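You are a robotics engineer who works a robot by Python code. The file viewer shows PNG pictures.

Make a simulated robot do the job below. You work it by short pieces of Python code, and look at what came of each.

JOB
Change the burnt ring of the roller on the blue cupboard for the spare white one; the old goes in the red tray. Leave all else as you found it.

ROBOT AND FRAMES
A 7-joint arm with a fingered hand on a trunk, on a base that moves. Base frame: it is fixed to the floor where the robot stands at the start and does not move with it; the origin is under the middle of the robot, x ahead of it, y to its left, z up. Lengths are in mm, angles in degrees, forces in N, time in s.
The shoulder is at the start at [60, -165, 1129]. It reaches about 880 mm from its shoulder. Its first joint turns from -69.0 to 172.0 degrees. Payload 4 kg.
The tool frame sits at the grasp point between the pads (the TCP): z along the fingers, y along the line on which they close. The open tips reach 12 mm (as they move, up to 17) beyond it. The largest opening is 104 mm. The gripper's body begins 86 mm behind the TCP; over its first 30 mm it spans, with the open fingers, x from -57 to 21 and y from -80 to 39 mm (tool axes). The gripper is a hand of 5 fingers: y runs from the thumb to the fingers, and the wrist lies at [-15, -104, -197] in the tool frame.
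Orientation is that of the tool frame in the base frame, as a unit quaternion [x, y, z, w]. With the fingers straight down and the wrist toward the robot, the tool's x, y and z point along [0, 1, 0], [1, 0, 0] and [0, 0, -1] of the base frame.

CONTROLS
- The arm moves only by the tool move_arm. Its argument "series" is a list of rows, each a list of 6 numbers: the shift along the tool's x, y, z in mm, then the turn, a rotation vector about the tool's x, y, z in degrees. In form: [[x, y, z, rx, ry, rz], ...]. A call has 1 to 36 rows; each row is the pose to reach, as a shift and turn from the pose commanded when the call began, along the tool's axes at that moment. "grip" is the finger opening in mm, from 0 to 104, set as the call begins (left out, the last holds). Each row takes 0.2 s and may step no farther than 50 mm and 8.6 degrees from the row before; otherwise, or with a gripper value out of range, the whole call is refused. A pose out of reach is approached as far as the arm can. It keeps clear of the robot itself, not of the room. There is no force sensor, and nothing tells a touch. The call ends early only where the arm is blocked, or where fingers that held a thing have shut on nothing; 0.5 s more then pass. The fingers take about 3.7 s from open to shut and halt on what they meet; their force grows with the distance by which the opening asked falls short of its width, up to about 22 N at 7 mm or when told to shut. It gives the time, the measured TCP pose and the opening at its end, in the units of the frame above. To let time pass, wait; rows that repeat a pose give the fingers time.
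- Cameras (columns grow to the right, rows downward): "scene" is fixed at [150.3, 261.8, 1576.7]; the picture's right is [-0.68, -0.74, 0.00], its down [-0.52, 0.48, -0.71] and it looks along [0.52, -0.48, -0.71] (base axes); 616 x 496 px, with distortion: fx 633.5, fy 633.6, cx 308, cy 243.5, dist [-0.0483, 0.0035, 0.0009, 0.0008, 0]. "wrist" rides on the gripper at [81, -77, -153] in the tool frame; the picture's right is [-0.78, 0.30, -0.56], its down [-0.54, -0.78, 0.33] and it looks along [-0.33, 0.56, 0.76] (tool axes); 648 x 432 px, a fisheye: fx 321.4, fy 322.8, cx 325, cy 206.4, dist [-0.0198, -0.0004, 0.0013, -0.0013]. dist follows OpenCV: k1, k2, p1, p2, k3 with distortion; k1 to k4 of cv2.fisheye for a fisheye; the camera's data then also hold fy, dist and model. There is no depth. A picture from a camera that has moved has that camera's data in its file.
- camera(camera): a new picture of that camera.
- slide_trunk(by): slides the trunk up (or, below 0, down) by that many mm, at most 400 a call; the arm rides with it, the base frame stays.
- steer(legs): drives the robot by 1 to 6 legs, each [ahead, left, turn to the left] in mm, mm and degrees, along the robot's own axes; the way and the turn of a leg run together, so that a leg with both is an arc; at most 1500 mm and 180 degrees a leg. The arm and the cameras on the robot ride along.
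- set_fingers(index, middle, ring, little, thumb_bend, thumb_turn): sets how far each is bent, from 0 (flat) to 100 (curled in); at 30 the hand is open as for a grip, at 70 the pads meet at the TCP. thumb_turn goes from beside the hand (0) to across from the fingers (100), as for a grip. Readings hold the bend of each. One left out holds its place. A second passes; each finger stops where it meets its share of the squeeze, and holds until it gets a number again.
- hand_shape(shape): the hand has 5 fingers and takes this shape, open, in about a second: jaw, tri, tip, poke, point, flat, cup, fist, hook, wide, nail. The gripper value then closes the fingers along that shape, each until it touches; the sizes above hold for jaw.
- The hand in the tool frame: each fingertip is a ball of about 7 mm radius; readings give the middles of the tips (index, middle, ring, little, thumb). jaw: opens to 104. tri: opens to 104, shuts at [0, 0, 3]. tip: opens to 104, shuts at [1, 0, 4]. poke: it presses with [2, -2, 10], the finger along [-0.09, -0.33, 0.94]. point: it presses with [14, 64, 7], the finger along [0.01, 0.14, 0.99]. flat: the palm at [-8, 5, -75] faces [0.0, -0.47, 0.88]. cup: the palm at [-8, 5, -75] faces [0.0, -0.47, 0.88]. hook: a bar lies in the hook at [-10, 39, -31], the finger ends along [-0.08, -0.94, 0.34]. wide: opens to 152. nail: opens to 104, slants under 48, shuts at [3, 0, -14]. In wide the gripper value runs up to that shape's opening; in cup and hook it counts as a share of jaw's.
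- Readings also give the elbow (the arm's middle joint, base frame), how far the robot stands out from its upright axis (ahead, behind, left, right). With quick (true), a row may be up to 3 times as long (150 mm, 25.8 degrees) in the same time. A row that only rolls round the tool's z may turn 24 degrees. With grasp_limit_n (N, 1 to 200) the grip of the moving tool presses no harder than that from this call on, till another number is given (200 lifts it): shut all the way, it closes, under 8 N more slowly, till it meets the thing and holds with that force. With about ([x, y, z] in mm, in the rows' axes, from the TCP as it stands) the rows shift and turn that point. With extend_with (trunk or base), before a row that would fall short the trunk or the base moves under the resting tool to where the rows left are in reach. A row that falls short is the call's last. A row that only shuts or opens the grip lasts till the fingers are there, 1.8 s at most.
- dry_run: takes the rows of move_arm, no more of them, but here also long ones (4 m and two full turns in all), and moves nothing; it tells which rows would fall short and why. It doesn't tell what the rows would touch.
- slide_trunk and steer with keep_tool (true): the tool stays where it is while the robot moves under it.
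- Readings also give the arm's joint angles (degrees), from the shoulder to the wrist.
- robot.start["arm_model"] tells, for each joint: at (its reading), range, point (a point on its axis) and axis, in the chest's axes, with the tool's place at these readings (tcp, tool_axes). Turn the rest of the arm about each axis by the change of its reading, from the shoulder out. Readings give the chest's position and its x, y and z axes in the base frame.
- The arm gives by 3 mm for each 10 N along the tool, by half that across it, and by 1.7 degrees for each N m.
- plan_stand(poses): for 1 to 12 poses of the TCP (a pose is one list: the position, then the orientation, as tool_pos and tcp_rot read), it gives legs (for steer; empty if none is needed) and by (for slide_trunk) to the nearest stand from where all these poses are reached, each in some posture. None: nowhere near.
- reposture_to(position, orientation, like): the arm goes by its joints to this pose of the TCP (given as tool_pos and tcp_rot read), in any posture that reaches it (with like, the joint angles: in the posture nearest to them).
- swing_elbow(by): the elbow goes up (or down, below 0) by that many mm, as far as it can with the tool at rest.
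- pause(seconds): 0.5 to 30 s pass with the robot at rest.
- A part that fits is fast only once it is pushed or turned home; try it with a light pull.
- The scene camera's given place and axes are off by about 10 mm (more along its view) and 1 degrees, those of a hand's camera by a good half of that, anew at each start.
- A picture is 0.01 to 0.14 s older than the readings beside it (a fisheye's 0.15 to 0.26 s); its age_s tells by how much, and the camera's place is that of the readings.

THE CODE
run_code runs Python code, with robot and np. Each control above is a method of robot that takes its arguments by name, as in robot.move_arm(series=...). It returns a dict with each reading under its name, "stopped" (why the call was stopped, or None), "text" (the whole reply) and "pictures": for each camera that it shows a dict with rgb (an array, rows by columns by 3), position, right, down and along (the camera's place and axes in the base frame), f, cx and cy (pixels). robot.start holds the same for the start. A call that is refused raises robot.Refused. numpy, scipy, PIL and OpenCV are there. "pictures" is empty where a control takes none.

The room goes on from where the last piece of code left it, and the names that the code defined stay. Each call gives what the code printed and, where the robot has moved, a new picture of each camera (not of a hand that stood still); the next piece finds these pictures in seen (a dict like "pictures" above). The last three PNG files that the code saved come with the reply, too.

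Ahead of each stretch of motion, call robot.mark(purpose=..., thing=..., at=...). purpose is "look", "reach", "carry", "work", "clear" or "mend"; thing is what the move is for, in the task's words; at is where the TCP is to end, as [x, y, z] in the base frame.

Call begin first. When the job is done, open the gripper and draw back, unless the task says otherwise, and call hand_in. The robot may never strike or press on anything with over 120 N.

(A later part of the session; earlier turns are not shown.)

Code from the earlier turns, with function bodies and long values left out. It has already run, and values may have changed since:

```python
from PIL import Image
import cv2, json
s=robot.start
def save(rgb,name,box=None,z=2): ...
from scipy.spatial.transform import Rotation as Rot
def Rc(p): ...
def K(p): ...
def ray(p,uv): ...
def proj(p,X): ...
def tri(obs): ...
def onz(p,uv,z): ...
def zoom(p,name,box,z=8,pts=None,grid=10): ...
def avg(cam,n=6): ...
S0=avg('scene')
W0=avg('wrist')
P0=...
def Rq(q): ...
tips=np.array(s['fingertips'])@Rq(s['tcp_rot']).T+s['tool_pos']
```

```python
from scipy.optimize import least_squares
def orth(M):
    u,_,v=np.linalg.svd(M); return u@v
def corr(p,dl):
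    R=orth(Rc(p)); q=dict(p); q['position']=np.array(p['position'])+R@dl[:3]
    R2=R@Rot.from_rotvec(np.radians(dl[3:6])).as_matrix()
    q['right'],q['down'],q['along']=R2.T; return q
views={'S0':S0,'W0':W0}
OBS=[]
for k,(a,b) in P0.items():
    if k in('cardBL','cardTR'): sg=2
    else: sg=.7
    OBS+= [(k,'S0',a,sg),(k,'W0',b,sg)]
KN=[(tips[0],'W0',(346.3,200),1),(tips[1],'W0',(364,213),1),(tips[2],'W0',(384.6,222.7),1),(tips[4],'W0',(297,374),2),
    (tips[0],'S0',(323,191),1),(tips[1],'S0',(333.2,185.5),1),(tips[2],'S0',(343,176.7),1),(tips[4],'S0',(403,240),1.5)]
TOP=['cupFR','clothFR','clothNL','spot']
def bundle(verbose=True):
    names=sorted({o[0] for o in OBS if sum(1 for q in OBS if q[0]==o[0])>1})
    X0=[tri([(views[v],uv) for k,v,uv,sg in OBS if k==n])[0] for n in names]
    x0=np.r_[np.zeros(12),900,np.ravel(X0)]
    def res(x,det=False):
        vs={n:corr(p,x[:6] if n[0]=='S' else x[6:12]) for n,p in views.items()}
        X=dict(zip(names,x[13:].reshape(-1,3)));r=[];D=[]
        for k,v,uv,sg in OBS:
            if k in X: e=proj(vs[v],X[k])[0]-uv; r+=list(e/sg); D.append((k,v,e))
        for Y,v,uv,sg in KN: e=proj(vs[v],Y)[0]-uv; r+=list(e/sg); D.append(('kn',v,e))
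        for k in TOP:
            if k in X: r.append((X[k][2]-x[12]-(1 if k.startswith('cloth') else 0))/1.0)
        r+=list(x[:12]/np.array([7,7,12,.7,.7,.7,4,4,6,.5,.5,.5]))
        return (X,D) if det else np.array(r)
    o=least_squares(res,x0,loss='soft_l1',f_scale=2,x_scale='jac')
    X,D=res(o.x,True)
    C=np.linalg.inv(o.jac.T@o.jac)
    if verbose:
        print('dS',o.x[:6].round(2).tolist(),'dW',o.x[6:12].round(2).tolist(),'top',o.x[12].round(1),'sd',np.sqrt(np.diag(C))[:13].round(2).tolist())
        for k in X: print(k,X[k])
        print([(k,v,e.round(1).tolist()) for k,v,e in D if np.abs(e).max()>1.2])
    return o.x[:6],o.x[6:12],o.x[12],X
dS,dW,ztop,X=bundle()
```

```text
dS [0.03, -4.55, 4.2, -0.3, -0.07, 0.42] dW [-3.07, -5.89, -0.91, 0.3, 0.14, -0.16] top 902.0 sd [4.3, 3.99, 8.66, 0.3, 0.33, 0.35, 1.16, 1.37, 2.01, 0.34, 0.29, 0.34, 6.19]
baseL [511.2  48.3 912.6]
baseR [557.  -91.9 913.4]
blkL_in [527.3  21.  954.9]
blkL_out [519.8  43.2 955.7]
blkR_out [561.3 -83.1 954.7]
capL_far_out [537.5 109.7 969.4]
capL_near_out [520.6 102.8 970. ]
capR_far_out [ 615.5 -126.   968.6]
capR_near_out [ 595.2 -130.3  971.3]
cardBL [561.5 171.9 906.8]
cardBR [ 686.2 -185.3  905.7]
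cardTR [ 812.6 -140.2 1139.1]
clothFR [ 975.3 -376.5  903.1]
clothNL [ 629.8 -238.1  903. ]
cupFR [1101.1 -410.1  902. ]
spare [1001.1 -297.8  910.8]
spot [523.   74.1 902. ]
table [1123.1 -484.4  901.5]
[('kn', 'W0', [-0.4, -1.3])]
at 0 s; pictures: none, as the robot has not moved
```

```python
am=s['arm_model'];q0=np.array(am['at']);AP=np.array(am['point']);AX=np.array(am['axis']);AX/=np.linalg.norm(AX,axis=1)[:,None]
RG=np.array(am['range'])
def fk(q):
    R=np.eye(3);t=np.zeros(3);pts=[]
    for i in range(7):
        pts.append(R@AP[i]+t)
        Ri=cv2.Rodrigues(AX[i]*np.radians(q[i]-q0[i]))[0]
        t=t+R@(AP[i]-Ri@AP[i]);R=R@Ri
    return R@np.array(am['tcp'])+t,R@orth(np.array(am['tool_axes']).T),np.array(pts)
def Rz(a): return Rot.from_euler('z',a,degrees=True).as_matrix()
Rdown=np.array([[0,1,0],[1,0,0],[0,0,-1.]]).T
def ori(yaw,t=0,pitch=0): return Rz(yaw)@Rdown@Rot.from_euler('x',pitch,degrees=True).as_matrix()@Rot.from_euler('y',t,degrees=True).as_matrix()
def ik(p,R,base,qi=None):
    bx,by,h,z=base
    pc=Rz(-h)@(np.array(p)-[bx,by,z]);Rl=Rz(-h)@R
    mid=RG.mean(1);half=(RG[:,1]-RG[:,0])/2
    def r(q):
        a,B,pt=fk(q)
        return np.r_[a-pc,300*cv2.Rodrigues(B.T@Rl)[0].ravel(),3*((q-mid)/half)**3]
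    o=least_squares(r,np.clip(q0 if qi is None else qi,RG[:,0]+1,RG[:,1]-1),bounds=(RG[:,0],RG[:,1]),max_nfev=60)
    a,B,pt=fk(o.x)
    return o.x,np.linalg.norm(o.fun[:6]),pt@Rz(h).T+[bx,by,z]
YAW=17.8
dv=Rz(YAW)@[1,0,0];av=Rz(YAW)@[0,-1,0]
def ad(p): return np.array([np.dot(p,av),np.dot(p,dv),p[2]])
def xyz(a,d,z): return a*av+d*dv+[0,0,z]
Sc=corr(S0,dS);Wc=corr(W0,dW)
for k in X: print(k,ad(X[k]))
print('tray foot',ad(onz(Wc,(374,120),902)),'rim',[ad(onz(Wc,(383.5,113.5),z)) for z in(925,935,945)])
print('front edge',[ad(onz(Sc,u,902)) for u in [(210,484),(350,270),(433,160)]])
print('card foot',ad(onz(Sc,(19,373),902)))
print('base',[onz(Wc,u,z).round() for z in(250,) for u in [(22,375),(45,353),(90,365),(125,390),(137,420)]])
print(ori(YAW,60).round(2).tolist())
poses={'block':(xyz(295,537,960),ori(YAW)),'ring':(xyz(278,537,959),ori(YAW,60)),'ringout':(xyz(340,537,959),ori(YAW,60)),
'tray':(xyz(430,860,950),ori(YAW+60,0)),'spare':([1001,-298,910],ori(YAW,-30)),'spare2':([1001,-298,910],ori(YAW+30,-30)),'set':(xyz(400,540,912),ori(YAW))}
print(robot.plan_stand(poses=[list(map(float,p))+Rot.from_matrix(R).as_quat().tolist() for p,R in poses.values()]))
for (a,d,h,z) in [(250,180,YAW,1250),(400,180,YAW,1250),(450,180,YAW,1300),(500,180,YAW+15,1250)]:
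    b=xyz(a,d,0);print('stand',a,d,h,z,b)
    for k,(p,R) in poses.items():
        q,e,pt=ik(p,R,(b[0],b[1],h,z));print('  ',k,q.round(),round(e,1),'elbow',ad(pt[3]).round(),'wr',ad(pt[5]).round())
```

```text
baseL [110.3 501.5 912.6]
baseR [257.8 502.3 913.4]
blkL_in [141.2 508.5 954.9]
blkL_out [117.8 508.1 955.7]
blkR_out [250.7 509.  954.7]
capL_far_out [ 59.9 545.3 969.4]
capL_near_out [ 61.3 527.1 970. ]
capR_far_out [308.1 547.5 968.6]
capR_near_out [306.  526.9 971.3]
cardBL [  7.9 587.2 906.8]
cardBR [386.2 596.7 905.7]
cardTR [ 381.9  730.8 1139.1]
clothFR [656.6 813.5 903.1]
clothNL [419.3 526.9 903. ]
cupFR [727.1 923.  902. ]
spare [589.6 862.1 910.8]
spot [ 89.3 520.6 902. ]
table [804.6 921.3 901.5]
tray foot [511.1 804.9 902. ] rim [array([515.5, 808.6, 925. ]), array([505.3, 795.8, 935. ]), array([495.1, 782.9, 945. ])]
front edge [array([  7.6, 470.1, 902. ]), array([366.2, 478.9, 902. ]), array([665.8, 469.1, 902. ])]
card foot [  5.2 765.  902. ]
base [array([ 87., 185., 250.]), array([197., 142., 250.]), array([247.,   4., 250.]), array([ 233., -119.,  250.]), array([ 161., -183.,  250.])]
[[-0.15, 0.95, -0.26], [0.48, 0.31, 0.82], [0.87, 0.0, -0.5]]
{'stopped': None, 'text': 'legs: [[300.0, -225.0, 0.0], [0.0, 0.0, 30.0]]\nby: 200.0', 'legs': [[300.0, -225.0, 0.0], [0.0, 0.0, 30.0]], 'by': 200.0, 'pictures': {}}
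stand 250 180 17.8 1250 [ 247.8 -183.     0. ]
   block [  79.   41. -104.  144.   32.  -95.  105.] 3.0 elbow [ 620.  501. 1194.] wr [ 308.  436. 1157.]
   ring [ -9.  60. -30. 136.  33. -22.  80.] 0.0 elbow [ 701.  228. 1071.] wr [ 456.  433. 1045.]
   ringout [-17.  75. -24. 132.  42.  -6.  80.] 0.0 elbow [ 739.  227. 1155.] wr [ 518.  433. 1045.]
   tray [ 65.  34. -55.  55.  90. -68. -51.] 0.0 elbow [ 588.  506. 1137.] wr [ 528.  821. 1147.]
   spare [ 55.  41. -59.  74.  22. -67.  25.] 0.0 elbow [ 625.  461. 1107.] wr [ 504.  758. 1088.]
   spare2 [ 42.  45. -39.  77.  38. -51. -18.] 0.0 elbow [ 643.  417. 1076.] wr [ 568.  729. 1088.]
   set [ 33.  66. -67. 144.  18. -79.  77.] 0.1 elbow [ 716.  327. 1127.] wr [ 415.  436. 1109.]
stand 400 180 17.8 1250 [ 293.7 -325.8    0. ]
   block [  92.    6. -110.  127.   49.  -94.  126.] 0.0 elbow [ 578.  577. 1256.] wr [ 310.  433. 1157.]
   ring [  1.  27. -45. 133.  12. -46.  81.] 0.0 elbow [707. 260. 943.] wr [ 456.  433. 1045.]
   ringout [ -3.  38. -37. 136.  22. -39.  78.] 0.0 elbow [764. 239. 977.] wr [ 518.  433. 1045.]
   tray [ 67.  22. -62.  59.  82. -62. -34.] 0.0 elbow [ 676.  537. 1135.] wr [ 528.  821. 1147.]
   spare [ 65.  29. -77.  75.  23. -77.  42.] 0.0 elbow [ 712.  516. 1126.] wr [ 504.  758. 1088.]
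   spare2 [ 51.  36. -57.  84.  26. -60.   6.] 0.0 elbow [ 750.  465. 1082.] wr [ 568.  729. 1088.]
   set [  67.   32. -102.  136.   24.  -98.  105.] 0.1 elbow [ 726.  511. 1131.] wr [ 415.  436. 1109.]
stand 450 180 17.8 1300 [ 308.9 -373.4    0. ]
   block [  78.   -0. -108.  115.   39.  -98.  120.] 0.0 elbow [ 593.  569. 1224.] wr [ 310.  433. 1157.]
   ring [  2.  21. -52. 122.   2. -40.  84.] 0.0 elbow [719. 261. 978.] wr [ 456.  433. 1045.]
   ringout [ -3.  30. -45. 126.  12. -35.  78.] 0.0 elbow [769. 238. 998.] wr [ 518.  433. 1045.]
   tray [ 64.  15. -64.  53.  79. -57. -34.] 0.0 elbow [ 683.  541. 1163.] wr [ 528.  821. 1147.]
   spare [ 59.  20. -73.  67.  15. -76.  43.] 0.0 elbow [ 712.  518. 1136.] wr [ 504.  758. 1088.]
   spare2 [ 53.  31. -68.  78.  21. -56.  17.] 0.0 elbow [ 771.  484. 1128.] wr [ 568.  729. 1088.]
   set [  12.   15.  -59.  125.  -14. -100.   56.] 0.1 elbow [683. 319. 978.] wr [ 415.  436. 1109.]
stand 500 180 32.8 1250 [ 324.2 -421.     0. ]
   block [  94.    3. -111.  117.   57.  -94.  133.] 0.0 elbow [ 555.  606. 1271.] wr [ 310.  433. 1157.]
   ring [  0.  19. -45. 130.  -8. -52.  93.] 0.0 elbow [731. 318. 924.] wr [ 456.  433. 1045.]
   ringout [ -8.  27. -36. 136.   0. -48.  89.] 0.0 elbow [787. 290. 943.] wr [ 518.  433. 1045.]
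   tray [ 64.  34. -62.  70.  76. -59. -18.] 0.0 elbow [ 740.  581. 1132.] wr [ 528.  821. 1147.]
   spare [ 69.  38. -86.  82.  29. -84.  56.] 0.0 elbow [ 763.  580. 1154.] wr [ 504.  758. 1088.]
   spare2 [ 47.  45. -56.  93.  21. -68.  20.] 0.0 elbow [ 813.  522. 1087.] wr [ 568.  729. 1088.]
   set [  79.   23. -111.  131.   36. -101.  128.] 0.1 elbow [ 673.  610. 1186.] wr [ 415.  436. 1109.]
at 0 s; pictures: scene, wrist
```

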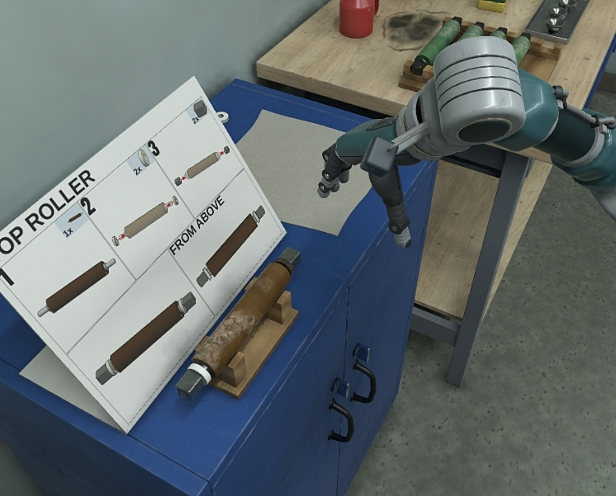

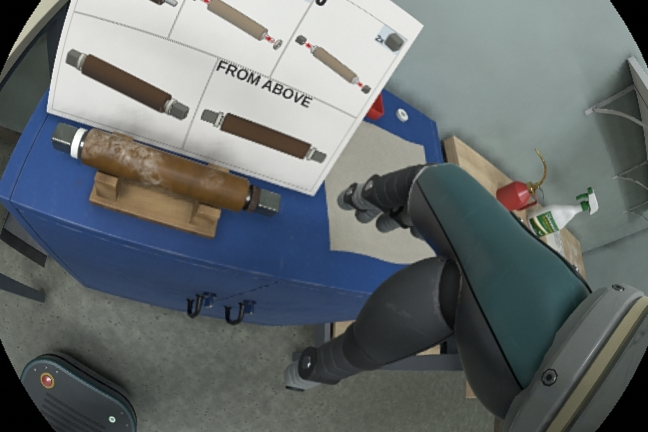

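```python
bg=xyz(380,150,0)
for nm,p,R in [('start',s['tool_pos'],Rq(s['tcp_rot'])),('pre',xyz(305,530,1040),ori(YAW))]:
  for z in(1129,1280):
    q=q0.copy();print(nm,z)
    for f in np.linspace(0,1,6):
        q,e,pt=ik(p,R,(bg[0]*f,bg[1]*f,18*f,z),q);print('  ',round(f,1),q.round(),round(e,1),'elbow',ad(pt[3]).round())
```

```text
start 1129
   0.0 [115.  56. -90. 117.  80. -85.  62.] 0.0 elbow [ 485.  102. 1220.]
   0.2 [123.  53. -93. 127.  84. -89.  78.] 0.0 elbow [ 543.  164. 1250.]
   0.4 [130.  45. -95. 133.  90. -91.  94.] 0.0 elbow [ 579.  237. 1294.]
   0.6 [136.  33. -95. 135.  98. -91. 110.] 0.0 elbow [ 589.  310. 1342.]
   0.8 [140.  20. -93. 132. 105. -91. 123.] 0.0 elbow [ 578.  369. 1381.]
   1.0 [143.   7. -90. 125. 111. -91. 132.] 0.0 elbow [ 563.  410. 1403.]
start 1280
   0.0 [ 88.  59. -86. 125.  57. -78.  69.] 0.0 elbow [ 498.  103. 1278.]
   0.2 [ 97.  55. -95. 136.  57. -85.  87.] 0.1 elbow [ 557.  184. 1305.]
   0.4 [ 108.   44. -104.  143.   61.  -89.  108.] 0.1 elbow [ 585.  290. 1355.]
   0.6 [ 117.   26. -110.  144.   70.  -89.  130.] 3.9 elbow [ 559.  391. 1420.]
   0.8 [ 123.    9. -107.  142.   80.  -88.  146.] 0.1 elbow [ 518.  453. 1459.]
   1.0 [ 126.   -5. -103.  134.   89.  -87.  154.] 0.1 elbow [ 489.  483. 1474.]
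pre 1129
   0.0 [ 96.  49. -81.  99.  76. -72.  34.] 0.0 elbow [ 475.  156. 1161.]
   0.2 [101.  50. -85. 112.  74. -75.  50.] 0.0 elbow [ 544.  205. 1178.]
   0.4 [107.  48. -90. 122.  74. -79.  66.] 0.0 elbow [ 599.  270. 1204.]
   0.6 [115.  41. -94. 128.  75. -82.  82.] 0.0 elbow [ 631.  347. 1242.]
   0.8 [121.  30. -97. 130.  79. -83.  98.] 0.0 elbow [ 637.  420. 1285.]
   1.0 [126.  18. -98. 127.  84. -84. 110.] 0.0 elbow [ 625.  476. 1321.]
pre 1280
   0.0 [ 70.  49. -71. 102.  58. -65.  36.] 0.0 elbow [ 473.  146. 1208.]
   0.2 [ 74.  51. -78. 115.  52. -69.  53.] 0.0 elbow [ 546.  198. 1222.]
   0.4 [ 79.  48. -86. 125.  47. -76.  69.] 0.0 elbow [ 603.  274. 1237.]
   0.6 [ 87.  41. -95. 131.  46. -83.  87.] 0.0 elbow [ 635.  369. 1263.]
   0.8 [  95.   28. -104.  133.   49.  -87.  106.] 0.0 elbow [ 631.  466. 1306.]
   1.0 [ 102.   13. -108.  130.   56.  -89.  122.] 0.0 elbow [ 601.  537. 1344.]
at 0 s; pictures: none, as the robot has not moved
```

```python
from scipy.spatial.transform import Slerp
last=s;LOG=[]
def upd(r,pr=True):
    global last; last=r; LOG.append({k:v for k,v in r.items() if k!='pictures'})
    if pr:
        R=Rq(r['tcp_rot']);e=Rot.from_matrix(ori(YAW).T@R).as_euler('ZXY',degrees=True)
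        print('t',r['clock'],'ad',ad(r['tool_pos']),'dyaw,pitch,tilt',(e*[-1,1,1]).round(2).tolist(),'gap',r['finger_gap'],'stop',r['stopped'],'q',r['joint angles'],'elb',ad(r['elbow']).round())
    return r
def cur(): return np.array(last['tool_pos'],float),Rq(last['tcp_rot'])
CMD=cur()
def rows_to(wps,step=35,rstep=7,start=None,smooth=0):
    p0,R0=CMD if start is None else start
    P=[p0]+[np.array(w[0],float) for w in wps];Rs=Rot.from_matrix([R0]+[w[1] for w in wps])
    L=[0]
    for i in range(len(wps)):
        st=wps[i][2] if len(wps[i])>2 else step
        L.append(L[-1]+max(np.linalg.norm(P[i+1]-P[i])/st,np.degrees((Rs[i].inv()*Rs[i+1]).magnitude())/rstep,1e-3))
    n=int(np.ceil(L[-1]+(1 if L[-1]>2 else 0)-1e-6))
    w=np.ones(n)
    if L[-1]>2: w[0]=w[-1]=.5
    u=np.minimum(np.cumsum(w)/w.sum()*L[-1],L[-1])
    pp=np.array([np.interp(u,L,np.array(P)[:,k]) for k in range(3)]).T
    for _ in range(smooth):
        e=np.vstack([p0,pp]);pp[:-1]=(e[:-2]+2*e[1:-1]+e[2:])/4
    rr=Slerp(L,Rs)(u)
    return [list(map(float,np.r_[R0.T@(pp[i]-p0),(Rs[0].inv()*rr[i]).as_rotvec(degrees=True)])) for i in range(n)]
def go(wps,step=35,rstep=7,smooth=0,hold=0,pr=True,**kw):
    global CMD
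    rows=rows_to(wps,step,rstep,smooth=smooth);rows+=[rows[-1]]*hold
    r=robot.move_arm(series=rows,**kw);upd(r,pr)
    if r['stopped']: print(r['text']);CMD=cur()
    else: CMD=(np.array(wps[-1][0],float),wps[-1][1])
    return r
RD={}
def snap(n,k=6):
    views['W'+n]=avg('wrist',k);views['S'+n]=avg('scene',k);RD[n]=last
    return views['W'+n],views['S'+n]
def mark(pu,th,p): robot.mark(purpose=pu,thing=th,at=[float(v) for v in p])
p=xyz(305,530,1040)
mark('reach','end block of the roller',xyz(295,537,962))
upd(robot.hand_shape(shape='tip'));print(last['fingertips'],last['bend'])
go([(p,ori(YAW))],grip=56,hold=0)
print(last['text'])
```

```text
t 0.9 ad [ 290.   433.2 1096.5] dyaw,pitch,tilt [-17.96, 0.16, 0.16] gap 103.1 stop None q [83.6, 47.1, -49.4, 118.2, 67.1, -107.6, 57.2] elb [ 476.  163. 1114.]
[[0.5, 58.5, 3.8], [-9.4, -3.2, -42.8], [-24.6, -6.7, -53.0], [-37.2, -8.0, -54.7], [0.1, -59.3, 1.4]] [31.0, 90.0, 94.0, 92.0, 30.0, 97.0]
t 2.5 ad [ 306.1  530.8 1040.6] dyaw,pitch,tilt [0.02, -0.23, -0.12] gap 54.9 stop None q [78.3, 43.4, -54.4, 100.5, 65.1, -86.9, 30.8] elb [ 464.  183. 1090.]
clock: 2.5
tool_pos: [599.0, -129.2, 1040.6]
tcp_rot: [0.589, 0.808, 0.001, 0.002]
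finger_gap: 54.9
shape: tip
bend: [49.0, 93.0, 95.0, 96.0, 49.0, 100.0]
fingertips: [[0.5, 34.1, 3.8], [-8.9, -3.9, -47.2], [-25.5, -6.7, -56.2], [-35.9, -7.9, -62.2], [0.0, -36.3, 3.7]]
joint angles: [78.3, 43.4, -54.4, 100.5, 65.1, -86.9, 30.8]
elbow: [316.0, -386.0, 1090.1]
joints allow a turn about the tool's z of: [150.0, -120.0]
trunk travel left (down, up): [-624.0, 286.0]
robot x, y, heading: [-1.0, 1.9, -0.2]
stands out: [651.0, 240.0, 240.0, 470.0]
chest position: [3.1, -3.1, 1128.2]
chest axes: [[1.0, 0.0, -0.0026], [0.0, 1.0, 0.0026], [0.0026, -0.0026, 1.0]]
at 2 s; pictures: scene, wrist
```

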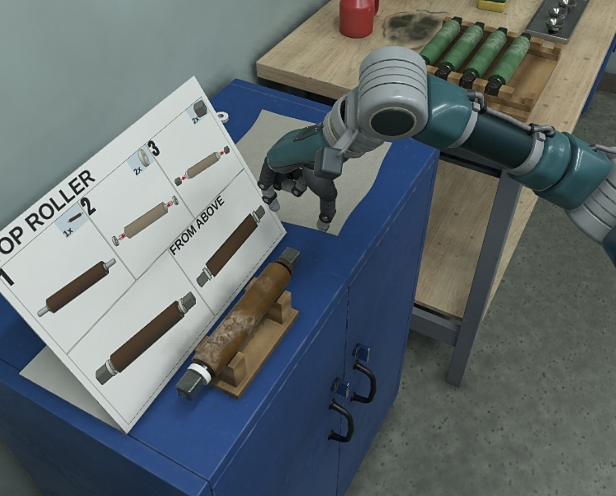

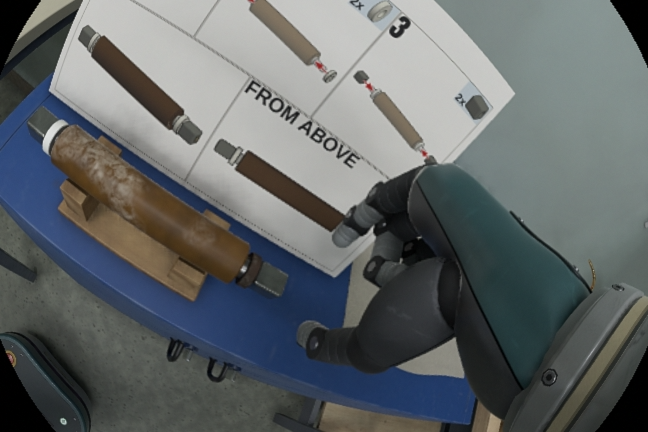

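```python
RD['0']=s
snap('1')
mark('reach','end block of the roller',xyz(295,537,962))
upd(robot.slide_trunk(by=140,keep_tool=True))
leg=Rz(-9)@bg/0.996
upd(robot.steer(legs=[[float(leg[0]),float(leg[1]),18.]],keep_tool=True));print(last['text'])
CMD=cur()
snap('2')
```

```text
t 5.2 ad [ 304.6  530.5 1039.1] dyaw,pitch,tilt [0.02, -0.07, -0.09] gap 54.9 stop None q [63.1, 46.3, -59.5, 103.3, 54.2, -72.3, 33.0] elb [ 467.  149. 1169.]
t 14.0 ad [ 310.5  531.5 1040.6] dyaw,pitch,tilt [-0.39, -0.21, 0.3] gap 54.9 stop None q [70.2, 15.0, -81.0, 130.8, 39.2, -115.7, 99.1] elb [ 619.  527. 1156.]
clock: 14.0
tool_pos: [601.0, -133.1, 1040.6]
tcp_rot: [0.592, 0.806, 0.003, -0.001]
finger_gap: 54.9
shape: tip
bend: [49.0, 93.0, 95.0, 96.0, 49.0, 100.0]
fingertips: [[-0.2, 34.1, 3.9], [-8.9, -3.9, -47.2], [-25.5, -6.7, -56.2], [-35.9, -7.9, -62.2], [0.0, -36.3, 3.7]]
joint angles: [70.2, 15.0, -81.0, 130.8, 39.2, -115.7, 99.1]
elbow: [690.8, -428.3, 1156.5]
trunk travel left (down, up): [-764.0, 146.0]
robot x, y, heading: [260.1, -322.2, 17.4]
stands out: [451.0, 240.0, 240.0, 305.0]
chest position: [263.5, -319.3, 1269.9]
chest axes: [[0.953, 0.3028, -0.0022], [-0.3028, 0.953, 0.001], [0.0024, -0.0003, 1.0]]
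at 14 s; pictures: scene, wrist
```

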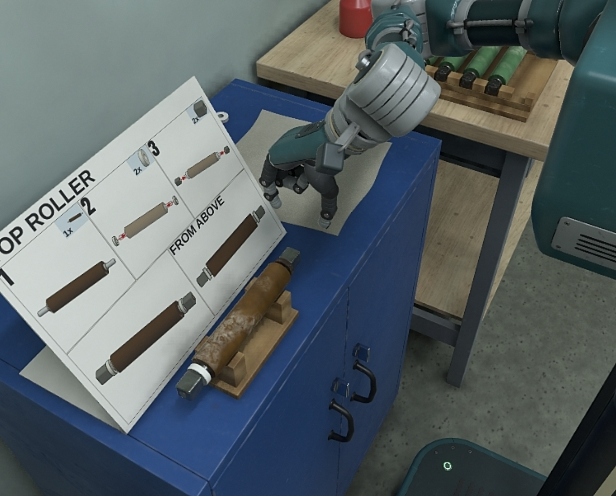

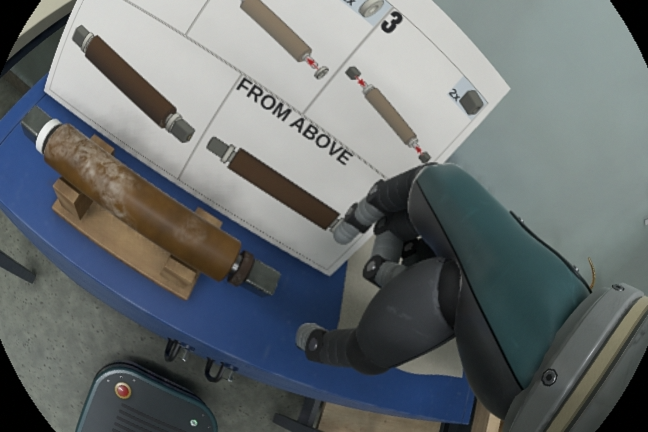

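```python
def V(n): return corr(views[n],dS if n[0]=='S' else dW)
def tipsof(r): return np.array(r['fingertips'])@Rq(r['tcp_rot']).T+r['tool_pos']
allX=np.array(list(X.values()))
zoom(views['W1'],'a.png',(180,200,370,360),6,proj(V('W1'),np.vstack([allX,tipsof(RD['1'])])))
zoom(views['W2'],'b.png',(180,200,370,360),6,proj(V('W2'),np.vstack([allX,tipsof(RD['2'])])))
zoom(views['W2'],'c.png',(10,70,150,230),7,proj(V('W2'),np.vstack([allX,tipsof(RD['2'])])))
for n in '012':
    p=views['W'+n];R=Rq(RD[n]['tcp_rot']);print((R.T@(p['position']-RD[n]['tool_pos'])).round(2).tolist(),Rot.from_matrix(R.T@orth(Rc(p))).as_rotvec(degrees=True).round(2).tolist())
```

```text
[81.29, -76.06, -151.99] [-38.54, 38.7, 143.51]
[80.59, -77.91, -151.98] [-38.62, 38.36, 143.71]
[80.38, -77.51, -151.67] [-38.8, 38.51, 143.52]
at 14 s; pictures: a.png, b.png, c.png
```

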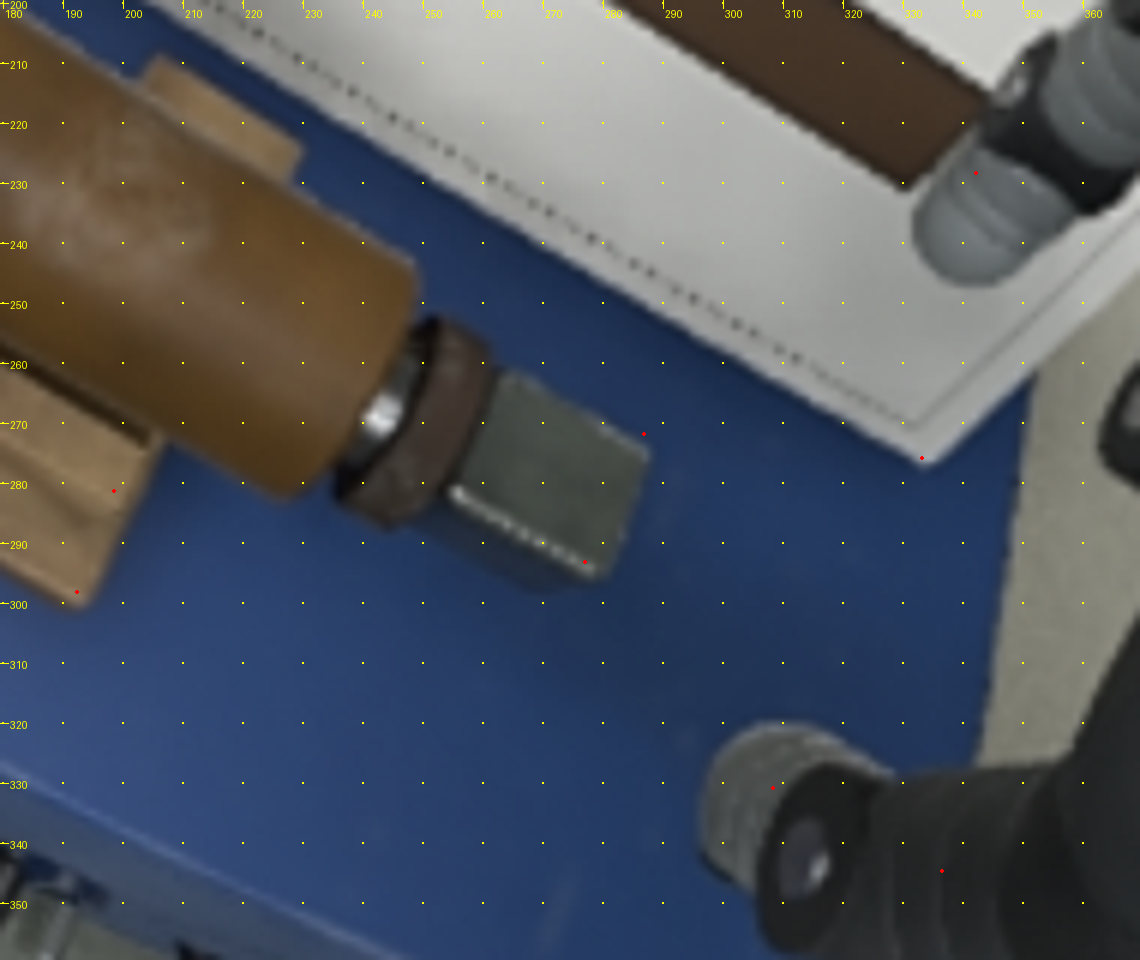

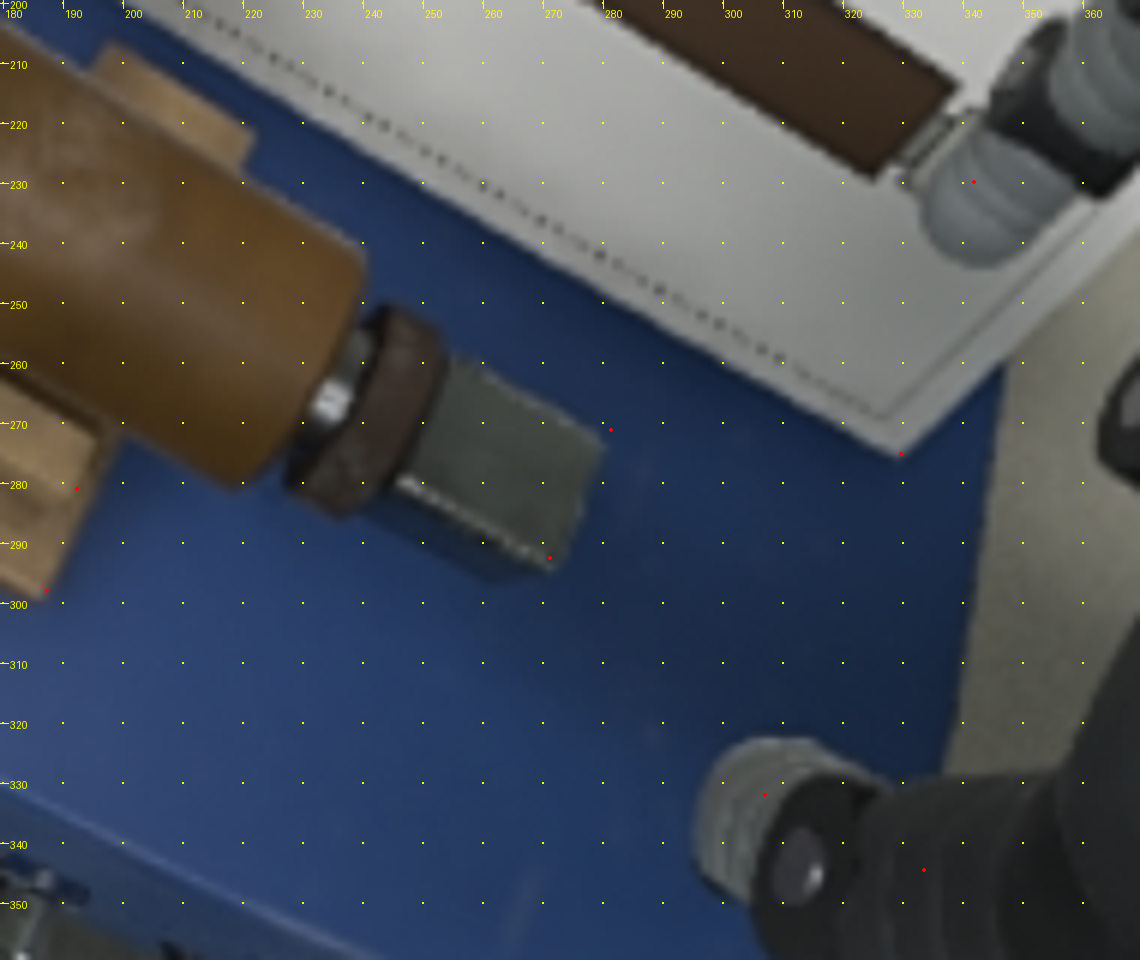

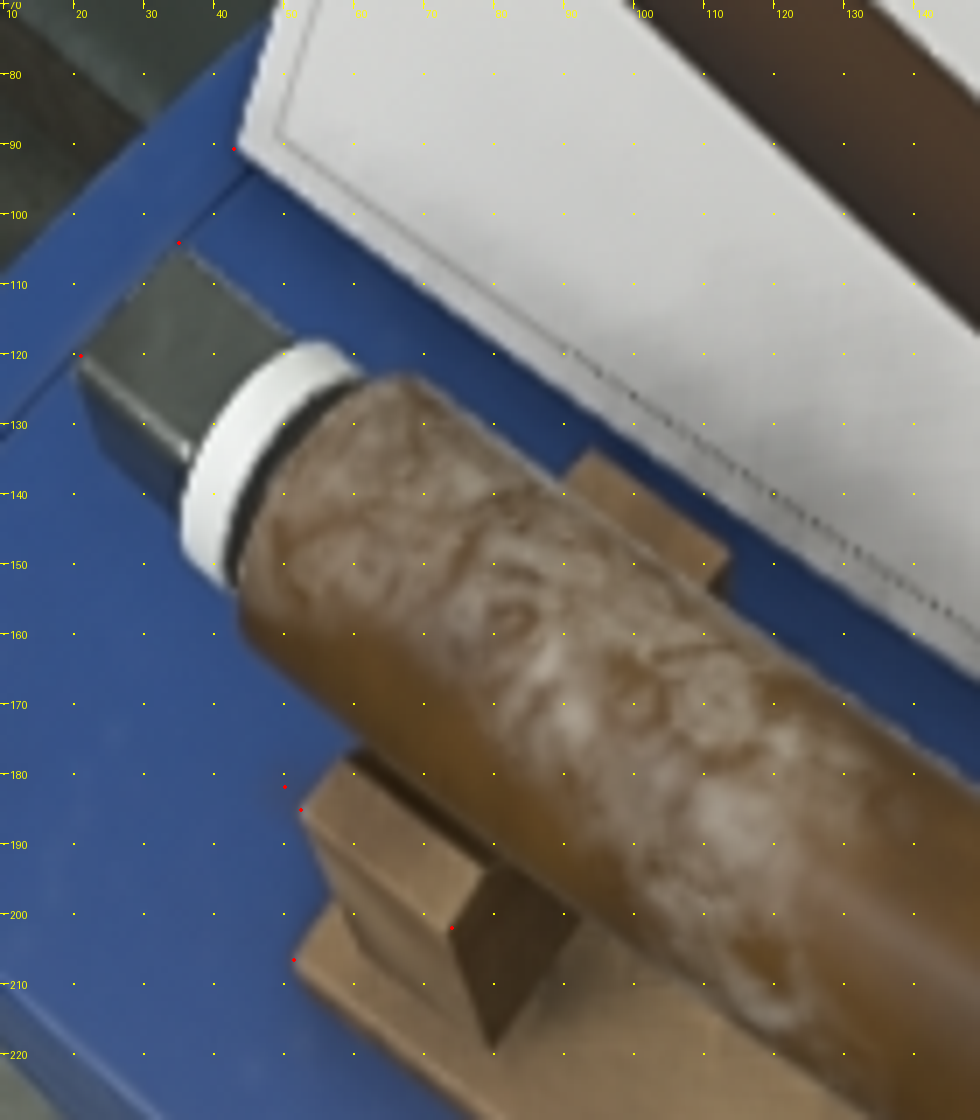

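```python
def proj(p,X):
    Y=(np.atleast_2d(np.array(X,float))-p['position'])@Rc(p);k=p['dist']
    if p['model']=='fisheye':
        r=np.hypot(Y[:,0],Y[:,1])+1e-12;th=np.arctan2(r,Y[:,2]);t2=th*th
        sc=th*(1+t2*(k[0]+t2*(k[1]+t2*(k[2]+t2*k[3]))))/r;x=Y[:,0]*sc;y=Y[:,1]*sc
    else:
        a=Y[:,0]/Y[:,2];b=Y[:,1]/Y[:,2];r2=a*a+b*b;f=1+r2*(k[0]+r2*(k[1]+r2*k[4]))
        x=a*f+2*k[2]*a*b+k[3]*(r2+2*a*a);y=b*f+k[2]*(r2+2*b*b)+2*k[3]*a*b
    return np.c_[p['f']*x+p['cx'],p['fy']*y+p['cy']]
def rect(p,O,e1,e2,w,h,res):
    g=np.mgrid[0:int(h/res),0:int(w/res)]*res
    P=O+g[1][...,None]*e1+g[0][...,None]*e2
    uv=proj(p,P.reshape(-1,3)).reshape(P.shape[0],P.shape[1],2).astype(np.float32)
    return cv2.remap(p['rgb'],uv[...,0],uv[...,1],cv2.INTER_CUBIC)
ce1=X['cardBR']-X['cardBL'];cw=np.linalg.norm(ce1);ce1/=cw
ce2=X['cardBR']-X['cardTR'];ce2-=ce1*(ce1@ce2);ch=np.linalg.norm(ce2);ce2/=ch
cO=X['cardBL']-ce2*(ch+10)-ce1*10
ims=[rect(V(n),cO,ce1,ce2,cw+20,ch+20,.6) for n in('S0','W0','W1','W2')]
Image.fromarray(np.vstack([np.hstack(ims[:2]),np.hstack(ims[2:])])).save('a.png')
zoom(views['S2'],'b.png',(240,150,360,290),8,proj(V('S2'),tipsof(RD['2'])))
zoom(views['W1'],'c.png',(10,70,150,230),7)
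r=robot.camera(camera='wrist');print(r['text'],r['pictures']['wrist']['position'],views['W2']['position'])
```

```text
taken [ 502.7  -80.5 1192.4] [ 502.7  -80.5 1192.4]
at 14 s; pictures: a.png, b.png, c.png
```

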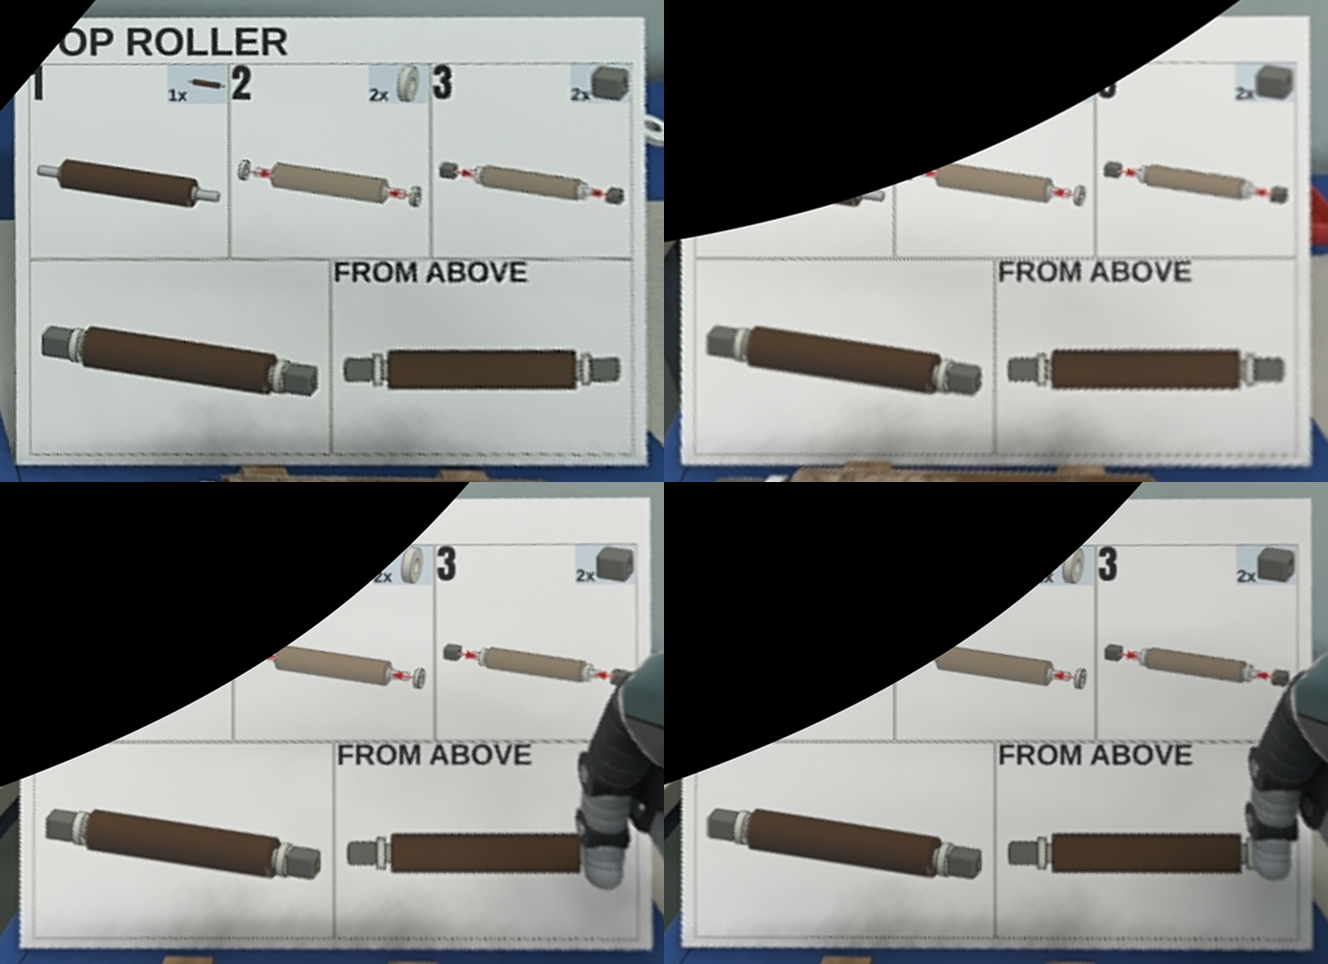

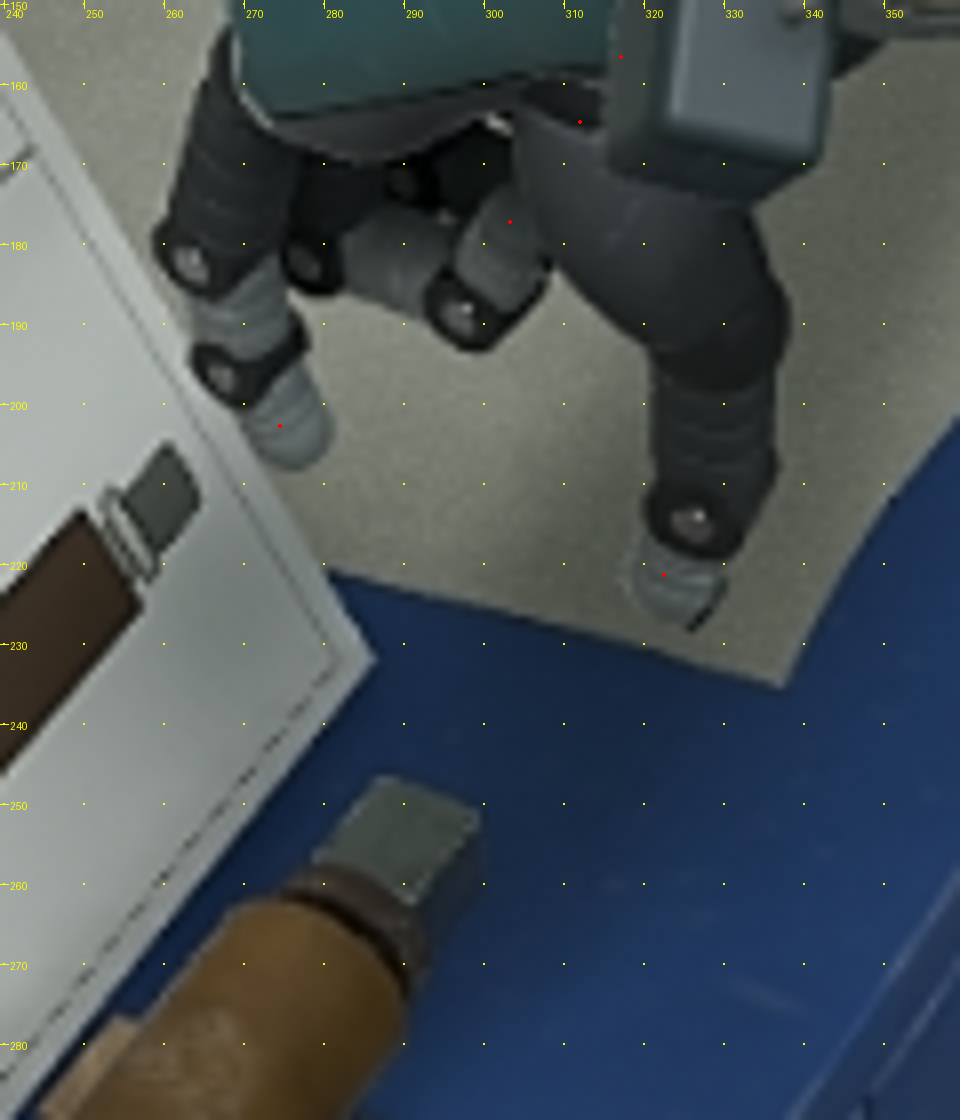

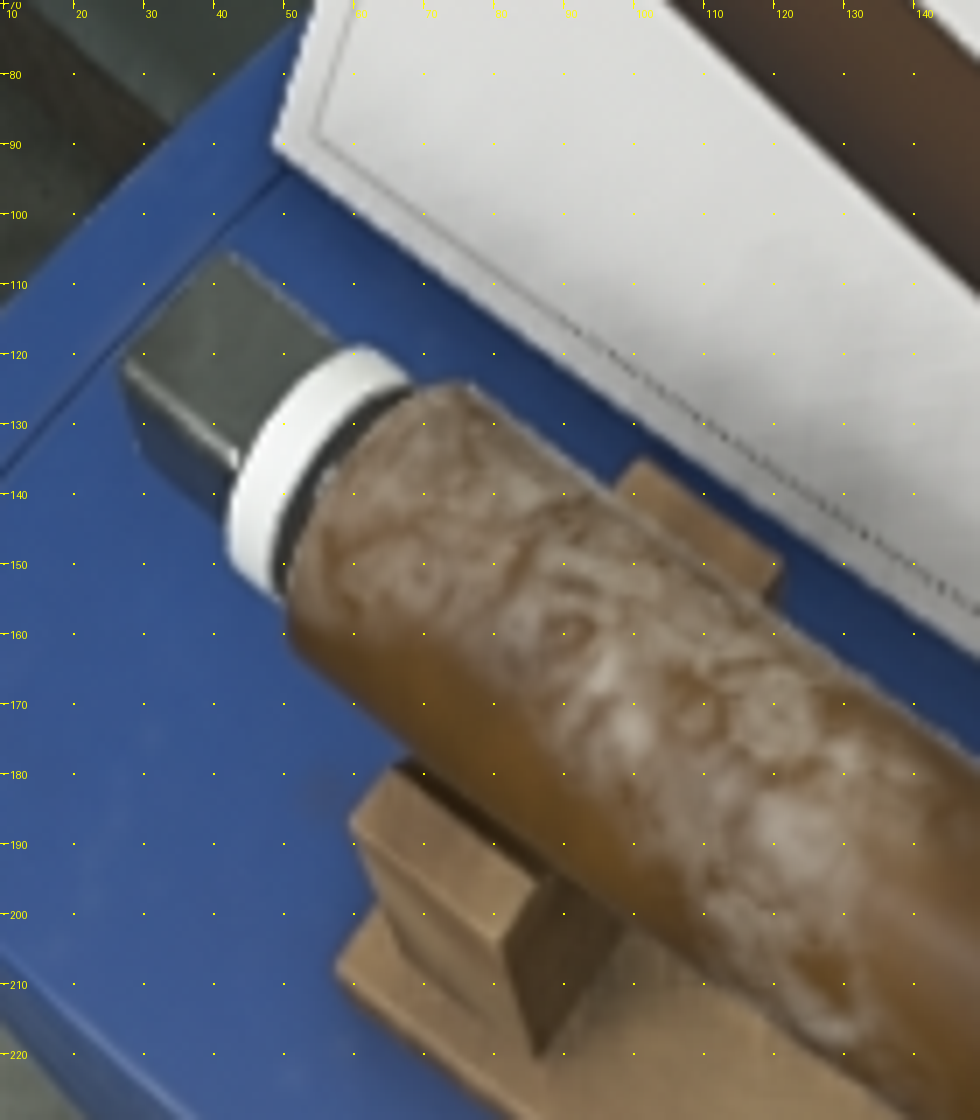

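```python
from scipy.sparse import lil_matrix
CP=[(243,170),(275,175),(385,192),(415,196),(378,94),(408,84),(443,83),(580,94),(610,83),(449,170),(481,177),(582,190),(615,195),(230,259),(338,266),(375,272),(405,272),(435,268),(470,272),(518,272),(630,260),(52,342),(82,345),(275,373),(310,380),(352,370),(387,370),(577,370),(613,370),(25,458),(331,456),(638,458),(640,24),(632,66),(30,259),(210,195),(242,83)]
def gray(a): 
    g=cv2.cvtColor(a,cv2.COLOR_RGB2GRAY).astype(np.float32); return cv2.GaussianBlur(g,(0,0),1.2)
Sref=V('S0');Gref=gray(rect(Sref,cO,ce1,ce2,cw+20,ch+20,.6))
cP=lambda u,v: cO+.6*u*ce1+.6*v*ce2
def cardmatch(n,p,srch=9,th=.93):
    im=rect(p,cO,ce1,ce2,cw+20,ch+20,.6);G=gray(im);out=[]
    Gp=cv2.copyMakeBorder(G,40,40,40,40,cv2.BORDER_REPLICATE)
    for i,(u,v) in enumerate(CP):
        h=15 if 40<u<625 and 40<v<450 else 11
        if im[max(v-h-4,0):v+h+5,max(u-h-4,0):u+h+5].sum(2).min()==0: continue
        c=cv2.matchTemplate(Gp[v+40-h-srch:v+41+h+srch,u+40-h-srch:u+41+h+srch],Gref[v-h:v+h+1,u-h:u+h+1],cv2.TM_CCOEFF_NORMED)
        y,x=np.unravel_index(c.argmax(),c.shape)
        if c.max()<th or min(x,y)==0 or max(x,y)==2*srch: continue
        g=np.array([c[y,x+1]-c[y,x-1],c[y+1,x]-c[y-1,x]])/2
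        hxy=(c[y+1,x+1]+c[y-1,x-1]-c[y+1,x-1]-c[y-1,x+1])/4
        H=np.array([[c[y,x+1]+c[y,x-1]-2*c[y,x],hxy],[hxy,c[y+1,x]+c[y-1,x]-2*c[y,x]]])
        dd=np.clip(-np.linalg.solve(H,g),-1,1)
        out.append(('c%d'%i,n,proj(p,cP(u+x-srch+dd[0],v+y-srch+dd[1]))[0],.25 if h==15 else .5))
    return out
OBS=[o for o in OBS if not (o[0][0]=='c' and o[0][1].isdigit()) and o[1] in('S0','W0') and o[0]!='blkR_out']
OBS+=[('c%d'%i,'S0',proj(Sref,cP(u,v))[0],.25) for i,(u,v) in enumerate(CP)]
for n in('W0','W1','W2'): m=cardmatch(n,V(n));print(n,len(m));OBS+=m
for n,dct in {'W1':{'cardBR':(333.8,277.3),'capR_far_out':(288,274.7),'capR_near_out':(280,295.8),'baseR':(193.5,301.3),'baseL':(57,208),'blkL_out':(59.2,186.5),'blkL_in':(81,203.8),'capL_far_out':(41.8,105),'capL_near_out':(26.8,121.8),'spot':(56,183),'bRfar':(206,208.3),'bRfar2':(230.3,224),'bLfar':(101.3,134.6),'bLfar2':(121.6,150),'bLfoot':(86.5,221)},
 'W2':{'cardBR':(329.3,276),'capR_far_out':(280.3,273.3),'capR_near_out':(272,294.7),'baseR':(186.8,299.8),'baseL':(51,206.7),'blkL_out':(52.2,184.8),'blkL_in':(73.6,202.3),'capL_far_out':(35.3,104.3),'capL_near_out':(20.3,121),'spot':(49.8,182),'bRfar':(198,206.3),'bRfar2':(222.3,221.8),'bLfar':(94,133.3),'bLfar2':(114,148.5),'bLfoot':(80,219.5)},
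 'S0':{'bRfar':(244.2,288.3),'bRfar2':(254,276.2),'bLfar':(194.2,349.3),'bLfar2':(205.5,335)}}.items():
    OBS+=[(k,n,uv,.6) for k,uv in dct.items()]
TIPOBS=[('0',0,'W',(346.3,200),2),('0',1,'W',(364,213),2),('0',2,'W',(384.6,222.7),2),('0',4,'W',(297,374),3),('0',0,'S',(323,191),1),('0',1,'S',(333.2,185.5),1),('0',2,'S',(343,176.7),1),('0',4,'S',(403,240),1.5),
 ('2',0,'W',(342.8,234.2),2),('2',4,'W',(308,335.5),3),('2',0,'S',(275.6,202.8),1),('2',4,'S',(324,221.7),1)]
def T(p,R): M=np.eye(4);M[:3,:3]=R;M[:3,3]=p;return M
def Td(d): return T(d[:3],cv2.Rodrigues(np.radians(d[3:6]))[0])
def dT(M): return np.r_[M[:3,3],Rot.from_matrix(M[:3,:3]).as_rotvec(degrees=True)]
def Tcam(p): return T(p['position'],orth(Rc(p)))
def Ttool(r): return T(r['tool_pos'],Rq(r['tcp_rot']))
def withT(p,M): q=dict(p);q['position']=M[:3,3].copy();q['right'],q['down'],q['along']=M[:3,:3].T;return q
inv=np.linalg.inv
def bundle(verbose=True):
    global X,TT,MW,TS,ztop,M0,dS,dW
    ids=[n[1:] for n in views if n[0]=='W']
    Ms=[inv(Ttool(RD[i]))@Tcam(views['W'+i]) for i in ids]
    M0=T(np.mean([m[:3,3] for m in Ms],0),orth(np.mean([m[:3,:3] for m in Ms],0)))
    cnt={}
    for o in OBS: cnt[o[0]]=cnt.get(o[0],0)+1
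    names=sorted(k for k in cnt if cnt[k]>1);ix={k:i for i,k in enumerate(names)}
    X0=np.array([X[n] if n in X else tri([(V(v),uv) for k,v,uv,sg in OBS if k==n])[0] for n in names])
    by={}
    for k,v,uv,sg in OBS:
        if k in ix: by.setdefault(v,[]).append((ix[k],uv[0],uv[1],sg))
    by={v:np.array(a) for v,a in by.items()}
    nv=len(ids);off=13+6*nv
    x0=np.r_[dS,dW,ztop,np.zeros(6*nv),X0.ravel()]
    Tt=[Ttool(RD[i]) for i in ids];Tci=[inv(Tcam(views['W'+i])) for i in ids];TS0=Tcam(S0)
    sgp=np.array([.5,.5,.5,.13,.13,.13])
    def res(x,det=False):
        P=x[off:].reshape(-1,3);mw=M0@Td(x[6:12]);ts=TS0@Td(x[:6]);r=[];D=[]
        tt={i:Tt[j]@Td(x[13+6*j:19+6*j]) for j,i in enumerate(ids)}
        cams={'W'+i:withT(W0,tt[i]@mw) for i in ids};sc=withT(S0,ts)
        for v,a in by.items():
            e=proj(sc if v[0]=='S' else cams[v],P[a[:,0].astype(int)])-a[:,1:3];r.append((e/a[:,3:4]).ravel())
            if det: D+=[(names[int(a[i,0])],v,e[i].round(1).tolist()) for i in range(len(a)) if np.abs(e[i]/a[i,3]).max()>2.5]
        for i,f,c,uv,sg in TIPOBS:
            Y=(tt[i]@np.r_[RD[i]['fingertips'][f],1])[:3];e=proj(sc if c=='S' else cams['W'+i],Y)[0]-uv;r.append(e/sg)
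            if det: D.append(('tip',i,f,c,e.round(1).tolist()))
        for j,i in enumerate(ids):
            e1=x[13+6*j:19+6*j];e2=dT(Tci[j]@tt[i]@M0);r+=[e1/sgp,e2/sgp]
            if det and verbose: print(i,'tool',e1.round(2).tolist(),'cam',e2.round(2).tolist())
        r.append([(P[ix[k],2]-x[12]-(1 if k.startswith('cloth') else 0))/.7 for k in TOP if k in ix])
        r.append(x[:12]/np.array([7,7,12,.7,.7,.7,4,4,6,.5,.5,.5]))
        return (dict(zip(names,P)),tt,mw,ts,D) if det else np.concatenate(r)
    o=least_squares(res,x0,loss='soft_l1',f_scale=2,x_scale='jac',max_nfev=15)
    X,TT,MW,TS,D=res(o.x,True);dS,dW,ztop=o.x[:6],o.x[6:12],o.x[12]
    C=np.linalg.pinv(o.jac.T@o.jac)
    print('dS',dS.round(2).tolist(),'dW',dW.round(2).tolist(),'top',ztop.round(1),'sd',np.sqrt(np.diag(C))[:13].round(2).tolist())
    if verbose: print(D)
def V(n):
    if n[0]=='S': return corr(views[n],dS)
    if 'TT' in globals() and n[1:] in TT: return withT(views[n],TT[n[1:]]@MW)
    return corr(views[n],dW)
bundle()
for k in X:
    if not k[1].isdigit(): print(k,ad(X[k]))
```

```text
W0 30
W1 26
W2 26
0 tool [0.34, 0.76, -0.12, -0.04, 0.02, -0.01] cam [0.07, 0.5, -0.16, -0.12, 0.04, 0.02]
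1 tool [0.81, -0.68, 0.3, 0.09, 0.11, 0.05] cam [-0.53, -0.66, 0.05, 0.07, -0.06, 0.02]
2 tool [-1.24, -0.05, -0.19, -0.05, -0.15, -0.04] cam [0.49, 0.17, 0.15, 0.04, 0.03, -0.05]
dS [0.95, -6.59, 5.37, -0.39, -0.18, 0.55] dW [-3.06, -7.01, -0.4, 0.52, 0.04, -0.12] top 903.7 sd [3.38, 3.44, 3.42, 0.25, 0.25, 0.27, 1.03, 1.15, 1.87, 0.24, 0.23, 0.28, 2.88]
[('tip', '0', 0, 'W', [0.7, 0.4]), ('tip', '0', 1, 'W', [-0.0, -1.1]), ('tip', '0', 2, 'W', [0.4, 0.7]), ('tip', '0', 4, 'W', [-0.0, 0.4]), ('tip', '0', 0, 'S', [0.5, 0.8]), ('tip', '0', 1, 'S', [-0.7, 0.2]), ('tip', '0', 2, 'S', [0.3, 0.1]), ('tip', '0', 4, 'S', [-0.7, 0.2]), ('tip', '2', 0, 'W', [0.3, -0.5]), ('tip', '2', 4, 'W', [0.4, 0.7]), ('tip', '2', 0, 'S', [-0.1, -0.2]), ('tip', '2', 4, 'S', [-0.5, -0.6])]
bLfar [117.3 564.3 957.2]
bLfar2 [140.8 564.2 957.4]
bLfoot [142.7 508.4 922. ]
bRfar [226.1 564.7 956.9]
bRfar2 [249.4 564.5 957.6]
baseL [110.  502.5 914.4]
baseR [257.1 502.6 915.4]
blkL_in [140.9 509.5 956.5]
blkL_out [117.5 509.2 957.4]
capL_far_out [ 60.  546.3 970.7]
capL_near_out [ 61.5 527.4 971.7]
capR_far_out [306.3 546.8 971.6]
capR_near_out [306.7 528.3 970.9]
cardBL [  8.  587.9 908.7]
cardBR [383.3 596.5 908.9]
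cardTR [ 381.   730.4 1140.1]
clothFR [653.9 812.9 904.7]
clothNL [417.6 527.5 904.7]
cupFR [724.  922.  903.7]
spare [586.5 860.7 913.2]
spot [ 89.2 521.7 903.7]
table [799.1 918.7 904.3]
at 14 s; pictures: none, as the robot has not moved
```

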